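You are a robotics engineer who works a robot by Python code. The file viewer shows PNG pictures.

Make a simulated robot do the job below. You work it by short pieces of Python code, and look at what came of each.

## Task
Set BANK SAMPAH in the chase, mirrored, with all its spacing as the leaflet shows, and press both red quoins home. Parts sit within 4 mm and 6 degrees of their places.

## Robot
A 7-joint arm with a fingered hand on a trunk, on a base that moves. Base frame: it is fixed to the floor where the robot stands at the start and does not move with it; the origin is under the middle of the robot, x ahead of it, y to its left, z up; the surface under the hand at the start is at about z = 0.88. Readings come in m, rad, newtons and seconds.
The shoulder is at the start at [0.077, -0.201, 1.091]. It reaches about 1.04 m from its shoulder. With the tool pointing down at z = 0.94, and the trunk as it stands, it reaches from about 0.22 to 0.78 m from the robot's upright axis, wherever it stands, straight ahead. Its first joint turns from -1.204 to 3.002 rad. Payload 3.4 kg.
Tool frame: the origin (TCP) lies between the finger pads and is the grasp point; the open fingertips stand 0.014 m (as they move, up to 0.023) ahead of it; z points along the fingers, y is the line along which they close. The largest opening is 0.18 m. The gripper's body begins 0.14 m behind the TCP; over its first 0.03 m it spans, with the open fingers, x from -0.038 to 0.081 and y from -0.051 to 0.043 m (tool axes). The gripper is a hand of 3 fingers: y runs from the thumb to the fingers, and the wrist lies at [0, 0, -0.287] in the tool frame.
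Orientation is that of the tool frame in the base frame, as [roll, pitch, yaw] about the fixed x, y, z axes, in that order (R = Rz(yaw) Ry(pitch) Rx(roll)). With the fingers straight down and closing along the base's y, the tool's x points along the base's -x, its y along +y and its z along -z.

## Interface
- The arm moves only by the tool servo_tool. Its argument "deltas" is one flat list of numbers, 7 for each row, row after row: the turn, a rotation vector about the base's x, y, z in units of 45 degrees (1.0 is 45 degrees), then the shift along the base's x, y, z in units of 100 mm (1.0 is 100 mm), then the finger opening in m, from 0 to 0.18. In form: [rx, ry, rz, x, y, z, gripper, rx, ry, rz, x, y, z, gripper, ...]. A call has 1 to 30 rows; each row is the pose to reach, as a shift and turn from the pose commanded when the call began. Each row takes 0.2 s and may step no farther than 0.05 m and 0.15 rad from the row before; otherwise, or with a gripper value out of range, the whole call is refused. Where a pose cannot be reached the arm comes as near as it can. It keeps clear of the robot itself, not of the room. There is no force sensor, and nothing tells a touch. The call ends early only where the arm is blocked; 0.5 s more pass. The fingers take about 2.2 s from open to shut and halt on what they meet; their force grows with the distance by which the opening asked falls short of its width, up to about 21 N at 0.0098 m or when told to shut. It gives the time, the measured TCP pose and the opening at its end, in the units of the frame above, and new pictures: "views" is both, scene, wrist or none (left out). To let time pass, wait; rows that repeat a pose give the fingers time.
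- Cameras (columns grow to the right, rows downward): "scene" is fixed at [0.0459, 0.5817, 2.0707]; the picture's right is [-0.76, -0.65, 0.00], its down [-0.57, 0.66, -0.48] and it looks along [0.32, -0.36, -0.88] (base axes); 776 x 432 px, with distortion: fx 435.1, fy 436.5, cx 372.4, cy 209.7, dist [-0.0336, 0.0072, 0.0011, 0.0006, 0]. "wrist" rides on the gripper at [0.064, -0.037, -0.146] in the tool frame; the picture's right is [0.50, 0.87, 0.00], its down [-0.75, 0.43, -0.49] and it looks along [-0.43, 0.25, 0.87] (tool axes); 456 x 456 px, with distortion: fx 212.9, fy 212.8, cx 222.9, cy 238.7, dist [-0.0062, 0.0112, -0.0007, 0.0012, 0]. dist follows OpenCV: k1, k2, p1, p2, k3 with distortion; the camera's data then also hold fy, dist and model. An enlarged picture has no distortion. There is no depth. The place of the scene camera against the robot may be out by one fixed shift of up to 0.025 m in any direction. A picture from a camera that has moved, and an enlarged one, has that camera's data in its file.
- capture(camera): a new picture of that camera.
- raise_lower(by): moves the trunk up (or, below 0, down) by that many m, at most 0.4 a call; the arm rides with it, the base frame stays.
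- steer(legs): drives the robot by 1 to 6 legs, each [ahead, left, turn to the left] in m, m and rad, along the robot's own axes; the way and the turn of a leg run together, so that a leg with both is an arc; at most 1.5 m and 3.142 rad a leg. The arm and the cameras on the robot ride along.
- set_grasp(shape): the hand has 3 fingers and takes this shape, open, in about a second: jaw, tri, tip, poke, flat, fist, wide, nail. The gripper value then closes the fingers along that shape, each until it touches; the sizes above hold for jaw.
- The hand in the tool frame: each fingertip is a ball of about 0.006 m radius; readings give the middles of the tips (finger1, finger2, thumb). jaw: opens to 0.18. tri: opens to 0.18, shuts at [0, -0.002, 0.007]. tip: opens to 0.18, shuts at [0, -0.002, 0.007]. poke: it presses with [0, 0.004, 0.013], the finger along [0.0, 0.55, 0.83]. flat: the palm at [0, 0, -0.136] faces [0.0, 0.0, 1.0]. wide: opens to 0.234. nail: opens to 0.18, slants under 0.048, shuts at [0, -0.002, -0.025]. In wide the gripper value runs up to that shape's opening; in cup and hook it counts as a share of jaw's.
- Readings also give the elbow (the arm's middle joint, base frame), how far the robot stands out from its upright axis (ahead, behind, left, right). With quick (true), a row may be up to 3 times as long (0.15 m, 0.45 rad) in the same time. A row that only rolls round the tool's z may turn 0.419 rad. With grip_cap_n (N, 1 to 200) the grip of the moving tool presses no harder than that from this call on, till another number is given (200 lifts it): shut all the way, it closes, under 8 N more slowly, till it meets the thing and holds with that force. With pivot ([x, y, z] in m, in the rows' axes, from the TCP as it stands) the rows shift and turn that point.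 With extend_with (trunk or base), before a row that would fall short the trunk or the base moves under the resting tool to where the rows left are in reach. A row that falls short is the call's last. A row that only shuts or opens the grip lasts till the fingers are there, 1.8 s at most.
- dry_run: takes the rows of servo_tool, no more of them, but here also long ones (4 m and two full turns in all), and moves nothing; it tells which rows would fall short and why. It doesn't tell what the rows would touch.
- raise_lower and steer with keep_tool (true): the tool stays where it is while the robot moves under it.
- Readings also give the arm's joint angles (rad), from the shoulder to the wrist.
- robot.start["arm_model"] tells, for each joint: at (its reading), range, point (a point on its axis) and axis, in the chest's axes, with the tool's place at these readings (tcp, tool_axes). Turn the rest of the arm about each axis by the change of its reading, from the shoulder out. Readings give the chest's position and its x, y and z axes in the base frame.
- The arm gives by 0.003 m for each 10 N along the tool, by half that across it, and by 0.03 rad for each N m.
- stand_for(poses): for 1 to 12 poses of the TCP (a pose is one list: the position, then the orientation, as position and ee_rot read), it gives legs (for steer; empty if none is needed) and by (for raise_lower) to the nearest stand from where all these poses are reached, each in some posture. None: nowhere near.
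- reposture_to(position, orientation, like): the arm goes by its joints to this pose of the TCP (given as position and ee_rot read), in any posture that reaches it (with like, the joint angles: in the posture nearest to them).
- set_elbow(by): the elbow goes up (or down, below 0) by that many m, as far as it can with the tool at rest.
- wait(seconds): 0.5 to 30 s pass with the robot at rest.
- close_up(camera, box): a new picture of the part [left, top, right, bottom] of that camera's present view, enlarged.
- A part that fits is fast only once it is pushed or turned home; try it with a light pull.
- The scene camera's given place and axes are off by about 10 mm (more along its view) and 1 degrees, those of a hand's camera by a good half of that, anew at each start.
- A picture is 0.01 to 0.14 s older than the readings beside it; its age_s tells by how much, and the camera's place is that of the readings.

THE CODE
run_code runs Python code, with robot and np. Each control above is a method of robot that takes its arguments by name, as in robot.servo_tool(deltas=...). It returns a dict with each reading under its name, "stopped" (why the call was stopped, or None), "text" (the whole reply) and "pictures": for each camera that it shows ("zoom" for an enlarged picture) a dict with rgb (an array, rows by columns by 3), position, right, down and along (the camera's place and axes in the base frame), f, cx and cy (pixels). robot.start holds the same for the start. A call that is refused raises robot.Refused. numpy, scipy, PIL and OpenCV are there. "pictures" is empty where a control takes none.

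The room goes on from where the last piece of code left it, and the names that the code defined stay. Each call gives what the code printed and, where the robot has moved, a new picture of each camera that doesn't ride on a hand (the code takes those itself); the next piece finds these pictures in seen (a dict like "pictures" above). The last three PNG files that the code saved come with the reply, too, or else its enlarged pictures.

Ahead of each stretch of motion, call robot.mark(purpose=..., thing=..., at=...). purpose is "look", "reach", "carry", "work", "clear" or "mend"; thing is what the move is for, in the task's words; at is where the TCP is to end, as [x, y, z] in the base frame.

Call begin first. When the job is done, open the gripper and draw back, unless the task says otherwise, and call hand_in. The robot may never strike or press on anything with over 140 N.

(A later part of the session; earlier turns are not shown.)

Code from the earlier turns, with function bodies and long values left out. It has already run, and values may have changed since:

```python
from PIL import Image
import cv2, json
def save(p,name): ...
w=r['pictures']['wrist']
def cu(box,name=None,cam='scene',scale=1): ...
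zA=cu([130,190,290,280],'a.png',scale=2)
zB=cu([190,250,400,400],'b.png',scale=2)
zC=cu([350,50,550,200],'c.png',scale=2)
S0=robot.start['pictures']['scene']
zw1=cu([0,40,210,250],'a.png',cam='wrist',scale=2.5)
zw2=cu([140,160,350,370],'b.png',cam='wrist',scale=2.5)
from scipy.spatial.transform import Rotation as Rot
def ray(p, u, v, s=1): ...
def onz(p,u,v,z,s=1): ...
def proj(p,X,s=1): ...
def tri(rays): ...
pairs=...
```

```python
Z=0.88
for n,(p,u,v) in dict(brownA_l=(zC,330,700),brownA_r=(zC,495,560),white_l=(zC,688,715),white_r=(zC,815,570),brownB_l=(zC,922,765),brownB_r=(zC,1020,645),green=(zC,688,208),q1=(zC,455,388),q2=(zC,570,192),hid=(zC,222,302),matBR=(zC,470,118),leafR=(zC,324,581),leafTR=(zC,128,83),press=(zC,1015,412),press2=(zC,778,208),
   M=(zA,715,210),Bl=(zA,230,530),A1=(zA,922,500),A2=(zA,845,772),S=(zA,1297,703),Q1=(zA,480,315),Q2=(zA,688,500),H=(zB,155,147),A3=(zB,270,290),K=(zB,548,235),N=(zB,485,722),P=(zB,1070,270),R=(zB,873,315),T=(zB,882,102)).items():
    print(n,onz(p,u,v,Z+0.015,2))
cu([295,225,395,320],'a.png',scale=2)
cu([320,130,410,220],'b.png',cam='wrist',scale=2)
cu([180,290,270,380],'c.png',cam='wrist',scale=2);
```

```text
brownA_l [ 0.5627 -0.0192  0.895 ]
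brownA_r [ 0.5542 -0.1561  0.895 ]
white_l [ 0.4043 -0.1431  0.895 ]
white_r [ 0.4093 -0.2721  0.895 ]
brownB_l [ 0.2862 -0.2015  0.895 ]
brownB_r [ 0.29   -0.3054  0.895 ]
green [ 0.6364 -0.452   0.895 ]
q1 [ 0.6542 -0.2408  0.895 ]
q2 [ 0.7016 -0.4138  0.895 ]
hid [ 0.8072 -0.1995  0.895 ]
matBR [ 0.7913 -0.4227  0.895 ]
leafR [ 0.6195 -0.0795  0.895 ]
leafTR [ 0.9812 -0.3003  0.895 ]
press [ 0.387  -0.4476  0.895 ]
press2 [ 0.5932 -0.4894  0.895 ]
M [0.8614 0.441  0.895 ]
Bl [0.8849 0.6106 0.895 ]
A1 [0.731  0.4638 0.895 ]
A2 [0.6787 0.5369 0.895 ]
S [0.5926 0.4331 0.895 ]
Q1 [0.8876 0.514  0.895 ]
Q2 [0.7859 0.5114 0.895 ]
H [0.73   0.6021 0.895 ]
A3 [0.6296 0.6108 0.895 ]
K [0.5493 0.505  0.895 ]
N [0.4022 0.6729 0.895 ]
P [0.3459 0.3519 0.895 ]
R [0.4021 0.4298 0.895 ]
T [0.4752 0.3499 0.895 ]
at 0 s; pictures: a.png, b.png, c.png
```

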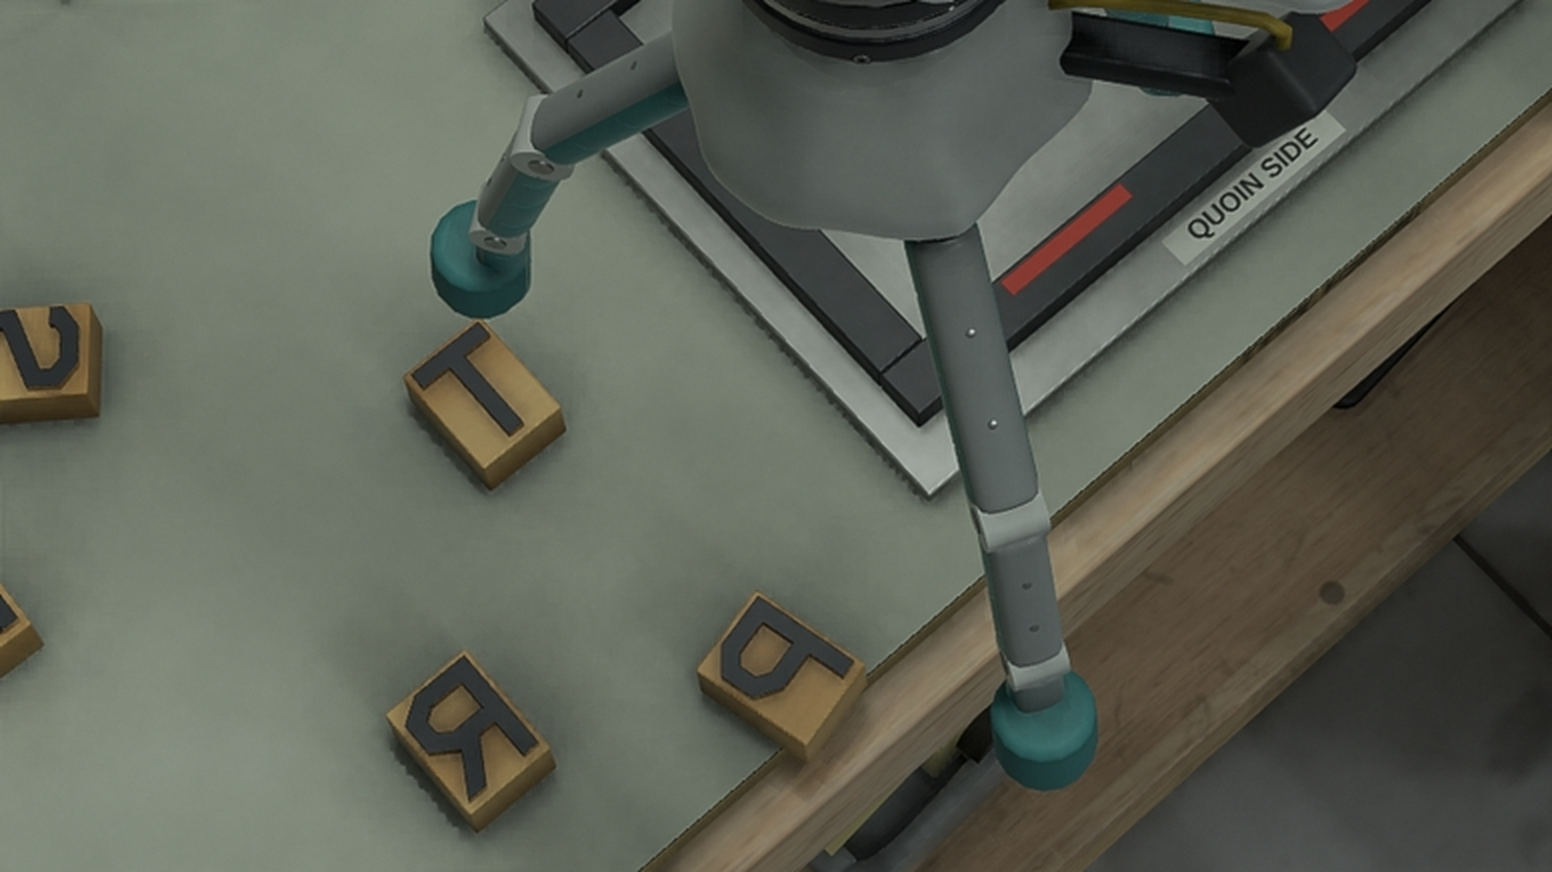

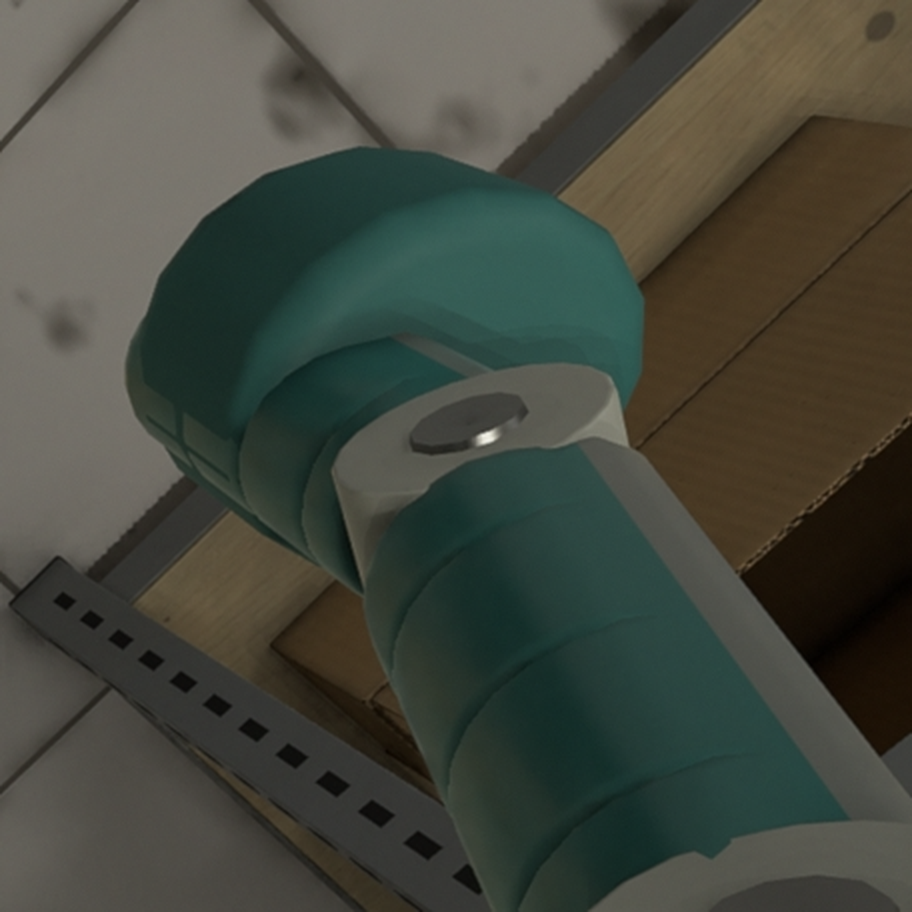

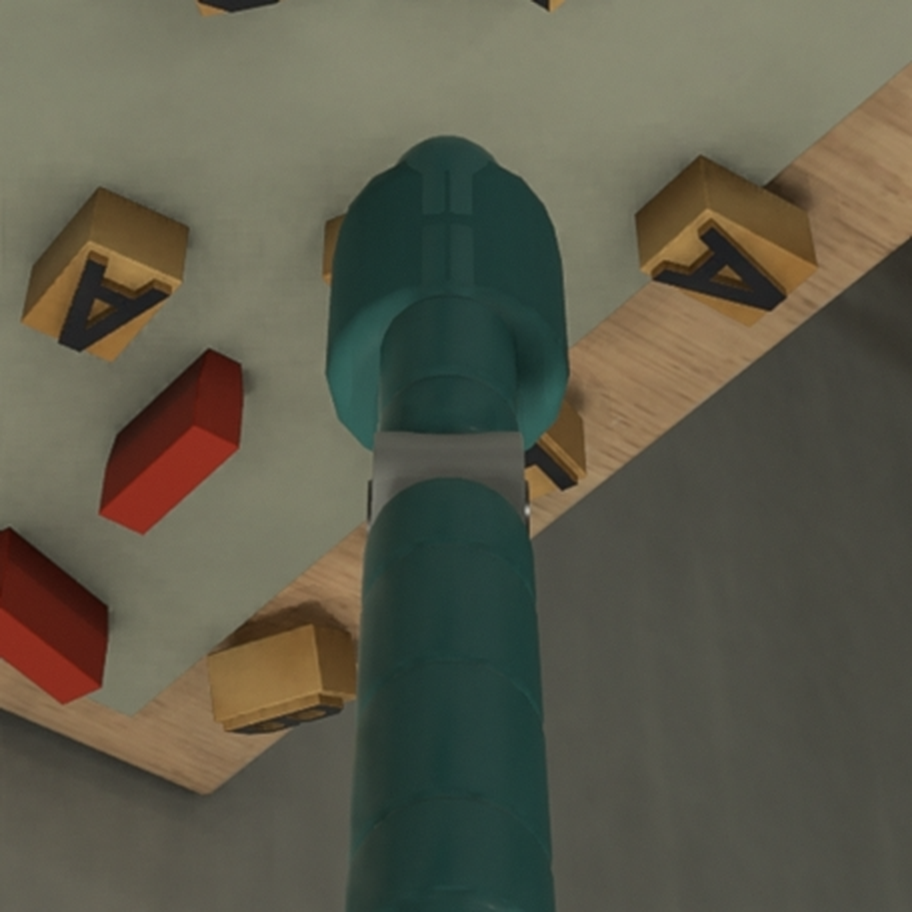

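```python
from PIL import ImageDraw
def Rm(e): return Rot.from_euler('xyz',e).as_matrix()
st=robot.start
def tips_world(r):
    return np.array(r['position'])+np.array(r['fingertips'])@Rm(r['ee_rot']).T
TW=tips_world(st); print(TW)
def overlay(p,pts,name,s=2,rad=None,lines=None):
    im=Image.fromarray(p['rgb']).resize((int(p['rgb'].shape[1]*s),int(p['rgb'].shape[0]*s)),Image.LANCZOS)
    d=ImageDraw.Draw(im)
    if pts is not None and len(pts):
      for X,(u,v) in zip(pts,proj(p,pts,s)):
        r=3 if rad is None else rad*p['f']*s/((X-p['position'])@p['along'])
        d.ellipse([u-r,v-r,u+r,v+r],outline=(255,0,255))
    if lines is not None:
      for a,b in lines:
        q=proj(p,np.array([a,b]),s); d.line([tuple(q[0]),tuple(q[1])],fill=(255,0,255))
    im.save(name)
za=cu([295,225,395,320]); overlay(za,TW,'a.png',rad=0.006)
zb_=cu([50,120,140,210],cam='wrist'); overlay(zb_,TW,'b.png',rad=0.006)
zc=cu([180,290,270,380],cam='wrist'); overlay(zc,TW,'c.png',rad=0.006)
```

```text
[[0.2118 0.3632 1.1682]
 [0.3767 0.3647 1.1679]
 [0.2939 0.2195 1.1684]]
at 0 s; pictures: a.png, b.png, c.png
```

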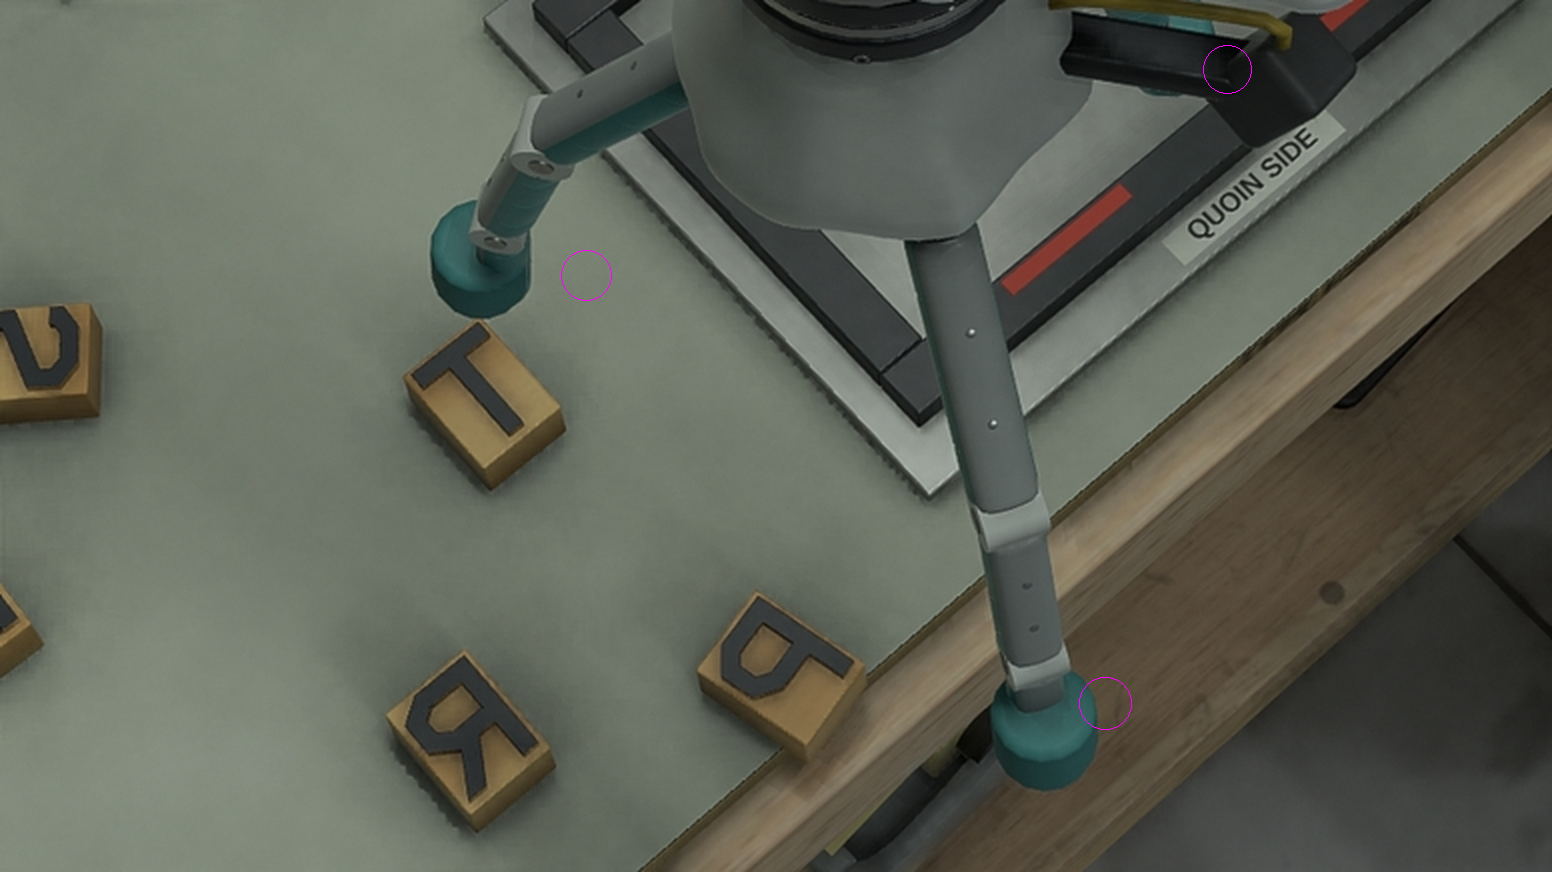

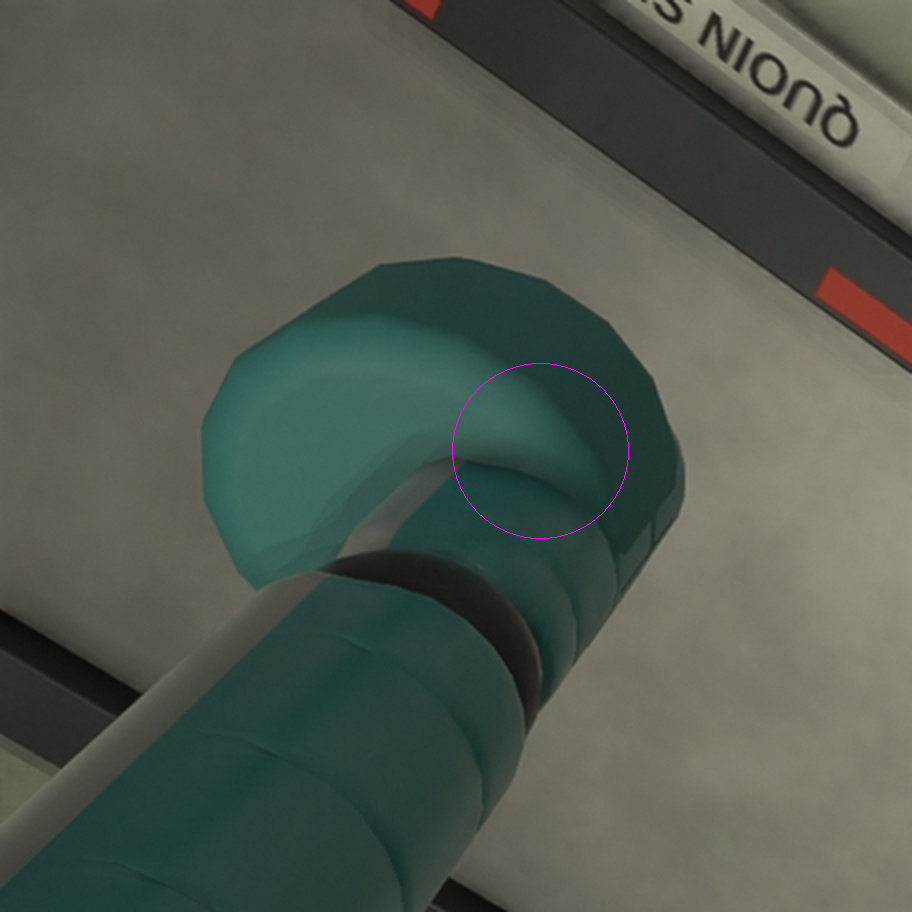

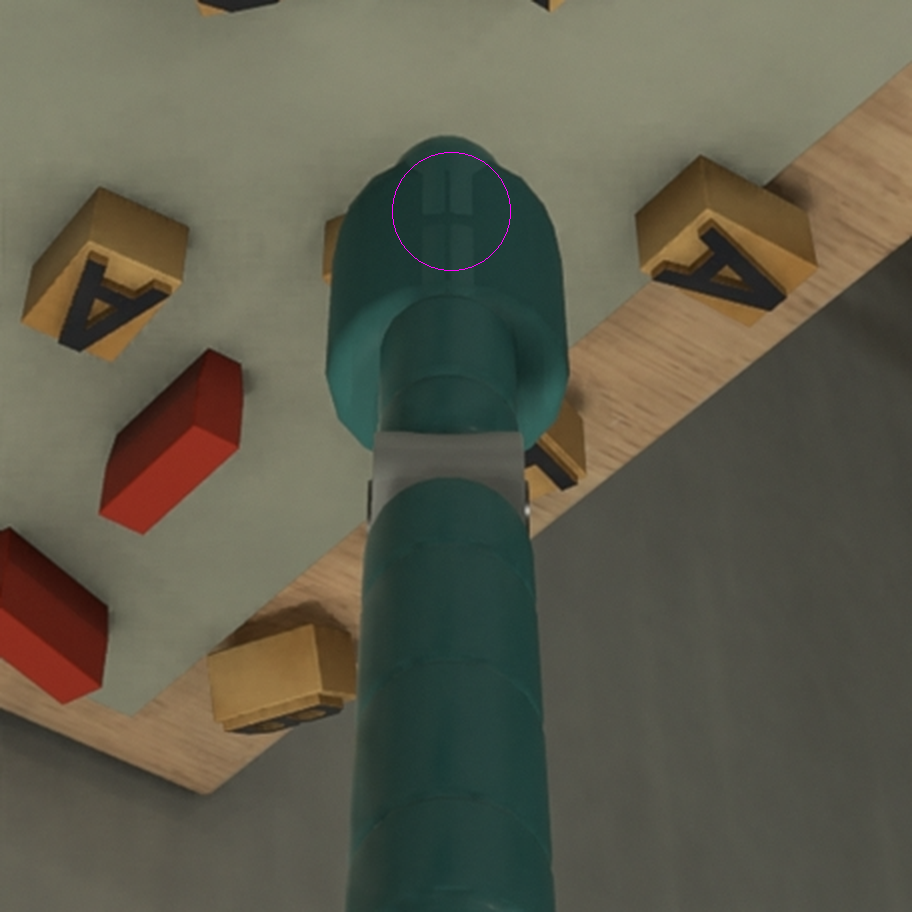

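```python
def E(yaw): # tool straight down, tool y axis direction = (-sin? ) 
    return [np.pi,0,yaw]
print(Rm(E(np.pi)), Rm(E(np.pi/2)), Rm(E(-np.pi/2)))
def sf(ps):
    r=robot.stand_for(poses=[list(map(float,p)) for p in ps]); return r['text']
ch=lambda yaw:[[0.49,0.2,0.9]+E(yaw),[0.47,0.0,0.9]+E(yaw),[0.36,0.2,0.9]+E(yaw)]
for yaw in (np.pi/2,-np.pi/2):
    print(yaw)
    print('chase',sf(ch(yaw)))
    print('chase+barA',sf(ch(yaw)+[[0.555,-0.08,0.89]+E(yaw)]))
    print('chase+right',sf(ch(yaw)+[[0.70,-0.41,0.89]+E(yaw),[0.81,-0.2,0.89]+E(yaw)]))
    print('chase+B',sf(ch(yaw)+[[0.885,0.61,0.89]+E(yaw)]))
    print('chase+left',sf(ch(yaw)+[[0.885,0.61,0.89]+E(yaw),[0.4,0.67,0.89]+E(yaw),[0.86,0.44,0.89]+E(yaw)]))
```

```text
[[-1.  0.  0.]
 [ 0.  1.  0.]
 [ 0.  0. -1.]] [[ 0.  1.  0.]
 [ 1. -0. -0.]
 [ 0.  0. -1.]] [[ 0. -1. -0.]
 [-1. -0. -0.]
 [ 0.  0. -1.]]
1.5707963267948966
chase legs: []
by: 0.0
chase+barA legs: []
by: 0.0
chase+right legs: [[0.0, 0.0, 0.262]]
by: -0.1
chase+B legs: [[0.075, 0.45, 0.0], [0.0, 0.0, 1.047]]
by: -0.1
chase+left legs: [[0.075, 0.45, 0.0], [0.0, 0.0, 1.047]]
by: 0.0
-1.5707963267948966
chase legs: []
by: 0.0
chase+barA legs: []
by: 0.0
chase+right legs: [[0.0, 0.0, 0.262]]
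by: -0.1
chase+B legs: [[0.075, 0.45, 0.0], [0.0, 0.0, 1.047]]
by: -0.1
chase+left legs: [[0.075, 0.45, 0.0], [0.0, 0.0, 1.047]]
by: 0.0
at 0 s; pictures: scene
```

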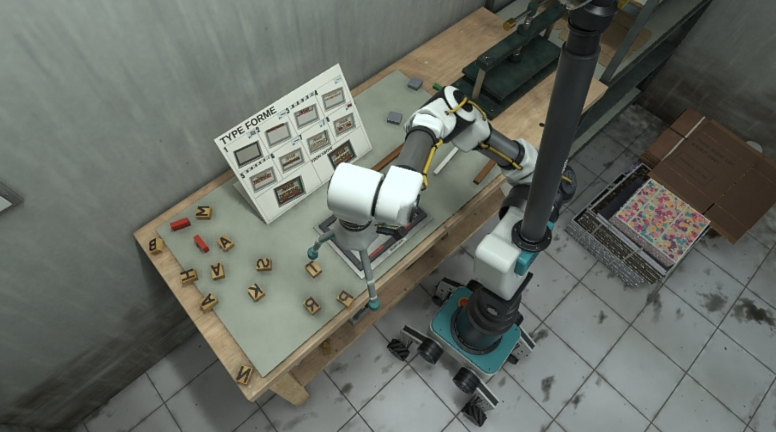

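```python
from scipy.spatial.transform import Slerp
class G: pass
g=G(); g.last=robot.start; g.p=np.array(st['position']); g.R=Rm([np.pi,0,np.pi]); g.grip=0.18
LOG=[]
def Rd(yaw): return Rm([np.pi,0,yaw])
def brief(r):
    print('t',r['time_s'],'pos',r['position'],'rot',r['ee_rot'],'w',r['grip_width'],'stop',r['stopped'])
    print(' tips',r['fingertips'],'q',r['joint angles'],'base',r['robot x, y, heading'],'elbow',r['elbow'])
def make_rows(wps,vmax=0.04,wmax=0.13,acc=0.015,blend=0.04,vend=None,p0=None,R0=None,g0=None):
    """wps: list of (p,R,grip[,vlimit]) -> smooth list of (p,R,grip)"""
    P=[np.array(g.p if p0 is None else p0,float)];Rs=[g.R if R0 is None else R0];Gs=[g.grip if g0 is None else g0];V=[vmax]
    for w_ in wps:
        P.append(np.array(w_[0],float));Rs.append(Rs[-1] if w_[1] is None else w_[1]);Gs.append(Gs[-1] if w_[2] is None else w_[2]);V.append(w_[3] if len(w_)>3 else vmax)
    # dense samples
    ps=[];rs=[];gs=[];vs=[]
    Ls=[]
    for i in range(1,len(P)):
        ang=Rot.from_matrix(Rs[i]@Rs[i-1].T).magnitude()
        Ls.append(max(np.linalg.norm(P[i]-P[i-1]),ang*0.25,1e-4))
    S=np.r_[0,np.cumsum(Ls)]; n=max(int(S[-1]/0.0005),20); s=np.linspace(0,S[-1],n)
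    Pa=np.array(P); ps=np.stack([np.interp(s,S,Pa[:,k]) for k in range(3)],1)
    for i in range(1,len(P)-1):
        b=min(blend,Ls[i-1]*0.45,Ls[i]*0.45)
        if len(wps[i-1])>4: b=min(b,wps[i-1][4])
        if b<1e-4: continue
        m=(s>S[i]-b)&(s<S[i]+b); t=((s[m]-S[i]+b)/(2*b))[:,None]
        A=P[i]+(P[i-1]-P[i])*b/Ls[i-1];B=P[i]+(P[i+1]-P[i])*b/Ls[i]
        ps[m]=(1-t)**2*A+2*t*(1-t)*P[i]+t**2*B
    rs=Slerp(S,Rot.from_matrix(np.array(Rs)))(np.clip(s,0,S[-1])); gs=np.interp(s,S,Gs)
    seg=np.clip(np.searchsorted(S,s[1:],side='left'),1,len(P)-1)
    dp=np.linalg.norm(np.diff(ps,axis=0),axis=1); dr=(rs[1:]*rs[:-1].inv()).magnitude(); ds=np.diff(s)
    vl=np.minimum(np.array(V)[seg]*ds/np.maximum(dp,1e-9),wmax*ds/np.maximum(dr,1e-9)); vl=np.minimum(vl,0.06)
    v=vl.copy(); v[0]=min(v[0],0.004); v[-1]=min(v[-1],0.002)
    for i in range(1,len(v)): v[i]=min(v[i],np.sqrt(v[i-1]**2+2*acc*ds[i]))
    for i in range(len(v)-2,-1,-1): v[i]=min(v[i],np.sqrt(v[i+1]**2+2*acc*ds[i]))
    T=np.r_[0,np.cumsum(ds/v)]; N=max(int(np.ceil(T[-1])),1)
    out=[]
    for t in np.linspace(0,T[-1],N+1)[1:]:
        si=np.interp(t,T,s)
        out.append((np.array([np.interp(si,s,ps[:,k]) for k in range(3)]),Slerp(s,rs)(min(si,s[-1])).as_matrix(),float(np.interp(si,s,gs))))
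    return out
def to_deltas(rows,p0,R0):
    d=[]
    for p,R,gr in rows:
        d+=list(Rot.from_matrix(R@R0.T).as_rotvec()/(np.pi/4))+list((p-p0)/0.1)+[float(np.clip(gr,0,0.18))]
    return [float(x) for x in d]
def run_rows(rows,**kw):
    r=None
    while rows:
        n=len(rows) if len(rows)<=30 else int(np.ceil(len(rows)/np.ceil(len(rows)/30)))
        ch_,rows=rows[:n],rows[n:]
        r=robot.servo_tool(deltas=to_deltas(ch_,g.p,g.R),**kw)
        g.last=r; g.p,g.R,g.grip=ch_[-1]; g.p=g.p.copy(); LOG.append(r['text'])
        err=np.linalg.norm(np.array(r['position'])-g.p)
        if r['stopped'] or err>0.008:
            print('!! stopped',r['stopped'],err,r['text']); g.fail=True; return r
    g.fail=False
    return r
def move(wps,hold=0,kw={},**k):
    rows=make_rows(wps,**k); rows+= [rows[-1]]*hold
    return run_rows(rows,**kw)
def dry(wps):
    rows=[];R=g.R;gr=g.grip
    for w_ in wps:
        R=R if w_[1] is None else w_[1]; gr=gr if w_[2] is None else w_[2]; rows.append((np.array(w_[0],float),R,gr))
    return robot.dry_run(deltas=to_deltas(rows,g.p,g.R))['text']
print(dry([([0.39,0.12,1.08],Rd(0.72*np.pi),0.11),([0.55,-0.08,0.98],Rd(0.46*np.pi),0.05),([0.55,-0.08,0.89],None,0.05)]))
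rows=make_rows([([0.39,0.12,1.08],Rd(0.72*np.pi),0.11)]); print(len(rows))
robot.mark(purpose='reach',thing='brown bar',at=[0.555,-0.08,0.89])
r=run_rows(rows); brief(r)
VIEWS={}
def wview(name):
    r=robot.capture(camera='wrist'); p=r['pictures']['wrist']; p['tcp']=np.array(g.last['position']); p['rot']=np.array(g.last['ee_rot']); VIEWS[name]=p; return p
W1=wview('W1'); overlay(W1,None,'a.png',s=2)
```

```text
every row is in reach
fingertips at the last pose, as now bent (base frame): [[0.606, -0.003, 0.884], [0.586, -0.168, 0.884], [0.453, -0.067, 0.884]]
9
t 3.0 pos [0.3892, 0.121, 1.081] rot [3.14, -0.005, 2.263] w 0.1086 stop None
 tips [[0.053, 0.0311, 0.0078], [-0.0534, 0.0308, 0.0072], [-0.0002, -0.0612, 0.007]] q [2.466, 0.194, -1.431, 1.904, 2.311, -1.576, 1.073] base [0.005, -0.0024, -0.001] elbow [0.3655, -0.2422, 1.3453]
at 3 s; pictures: scene, a.png
```

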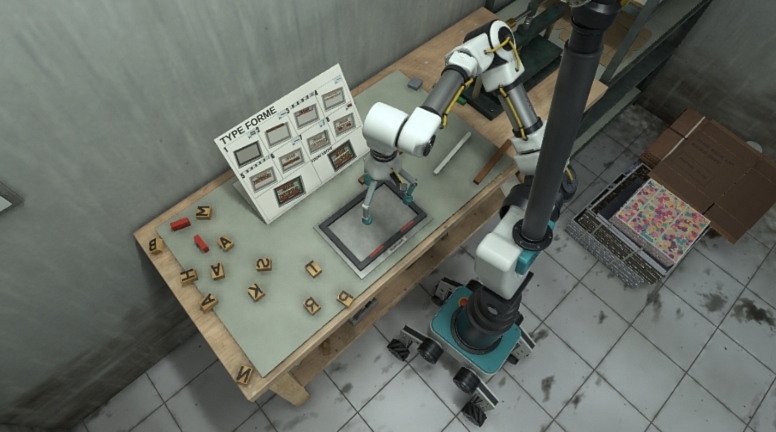

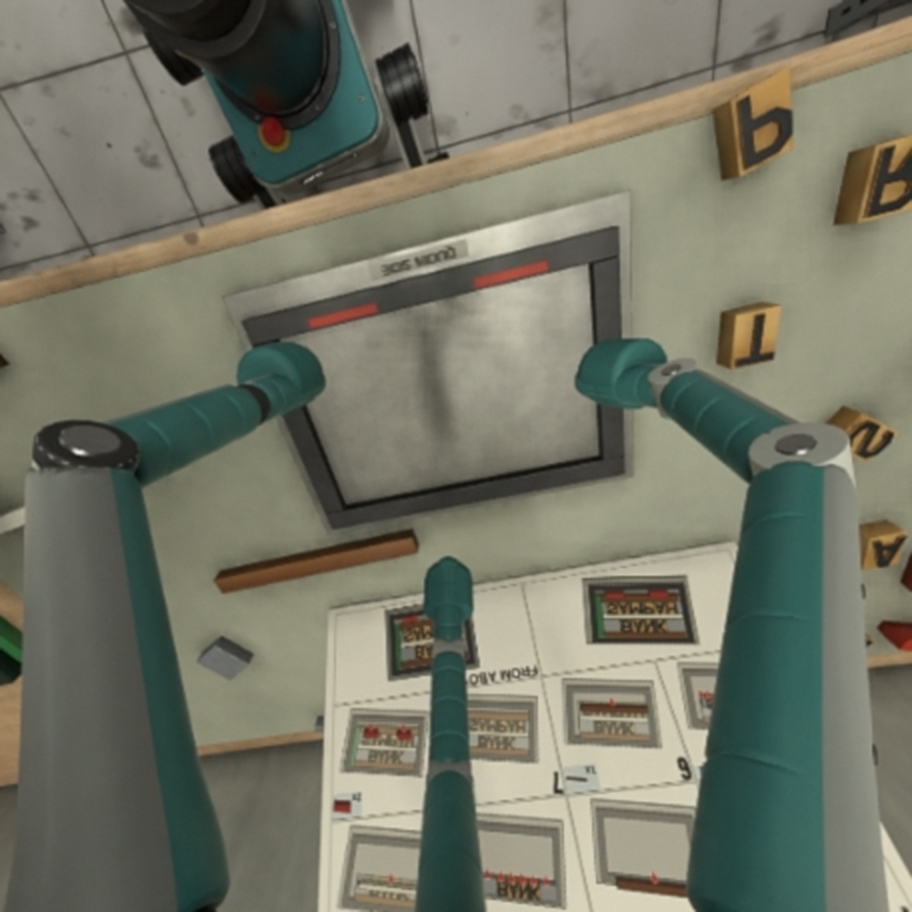

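```python
zFA=cu([312,136,372,176],'a.png',scale=2)
zD=cu([400,110,550,200],'b.png',scale=2)
zBb=cu([130,228,190,262],'c.png',scale=1)
```

```text
at 3 s; pictures: a.png, b.png, c.png
```

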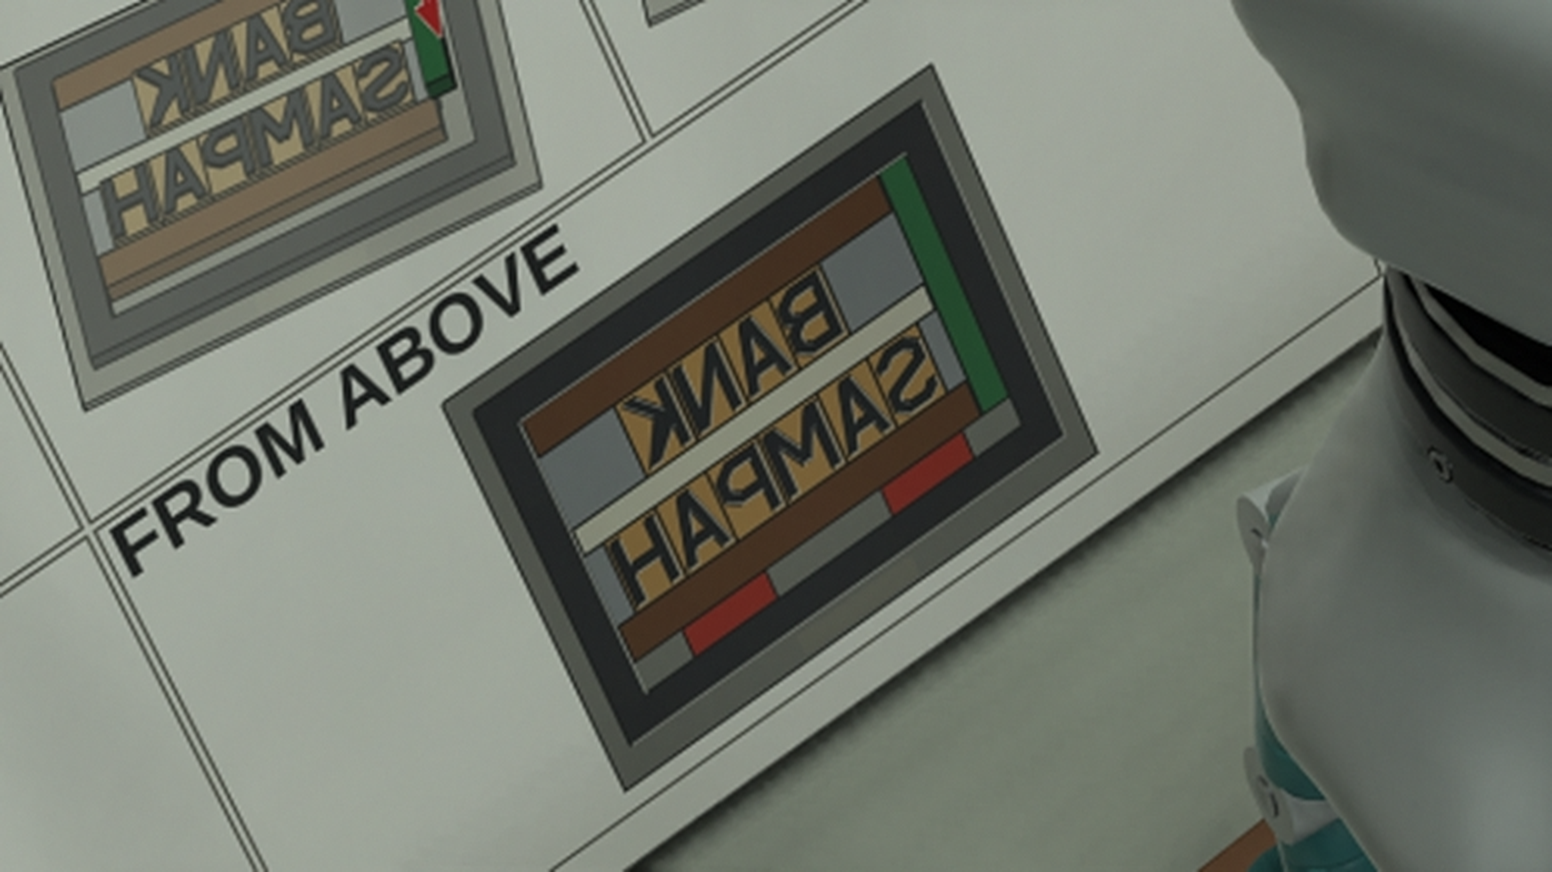

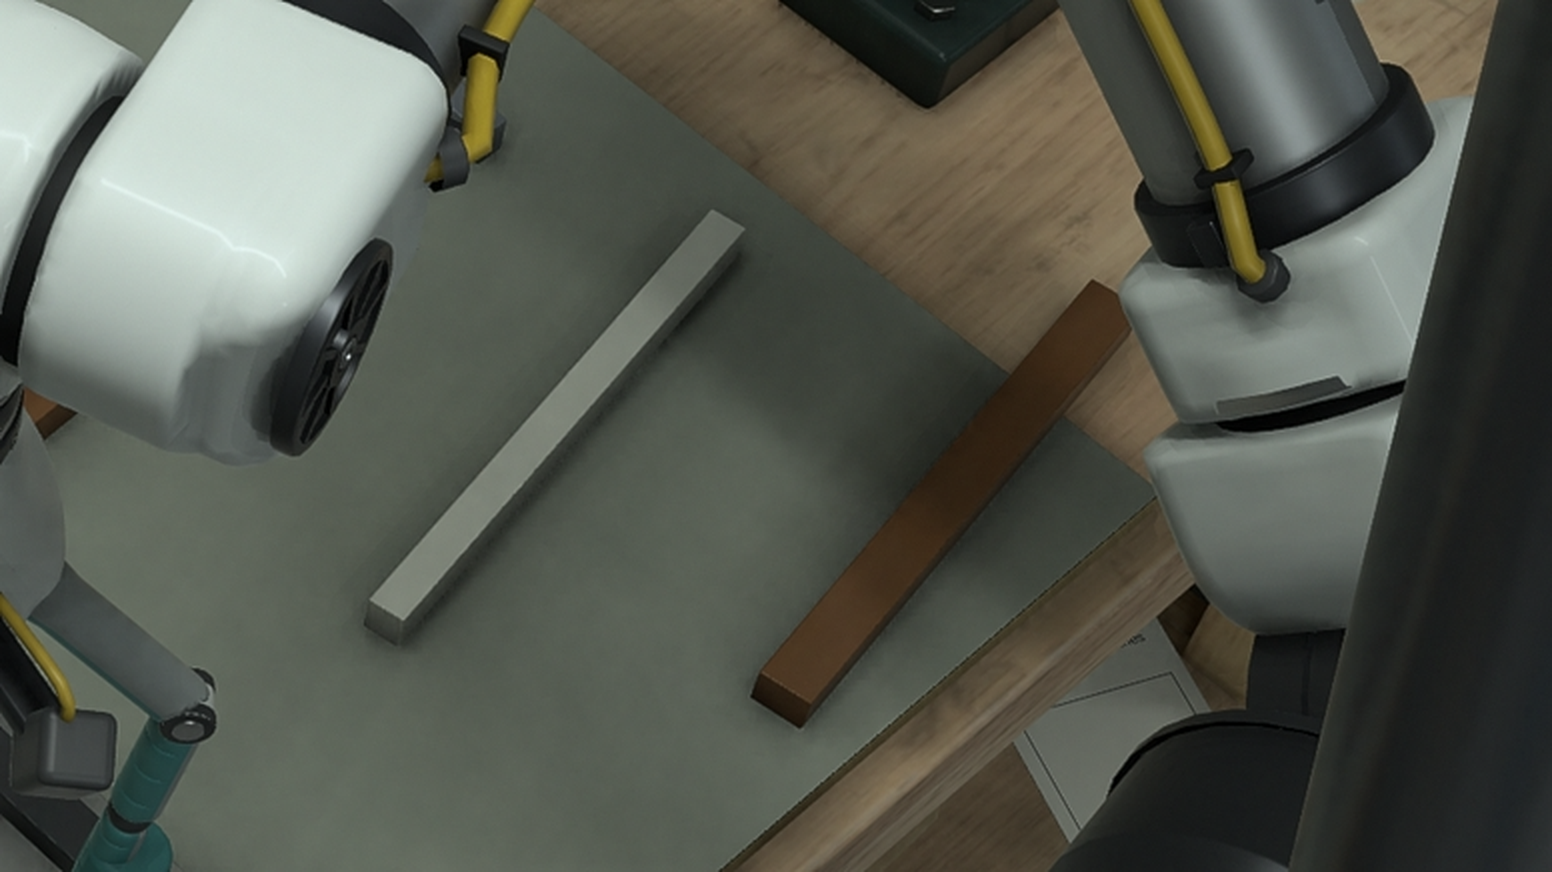

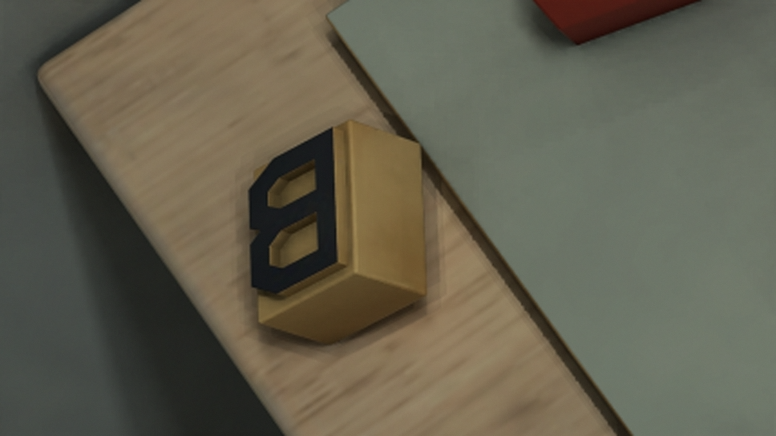

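```python
zw4=cu([105,80,325,300],'a.png',cam='wrist',scale=3)
zE=cu([305,175,445,285],'b.png',scale=2)
zw5=cu([80,250,220,390],'c.png',cam='wrist',scale=2.5)
```

```text
at 3 s; pictures: a.png, b.png, c.png
```

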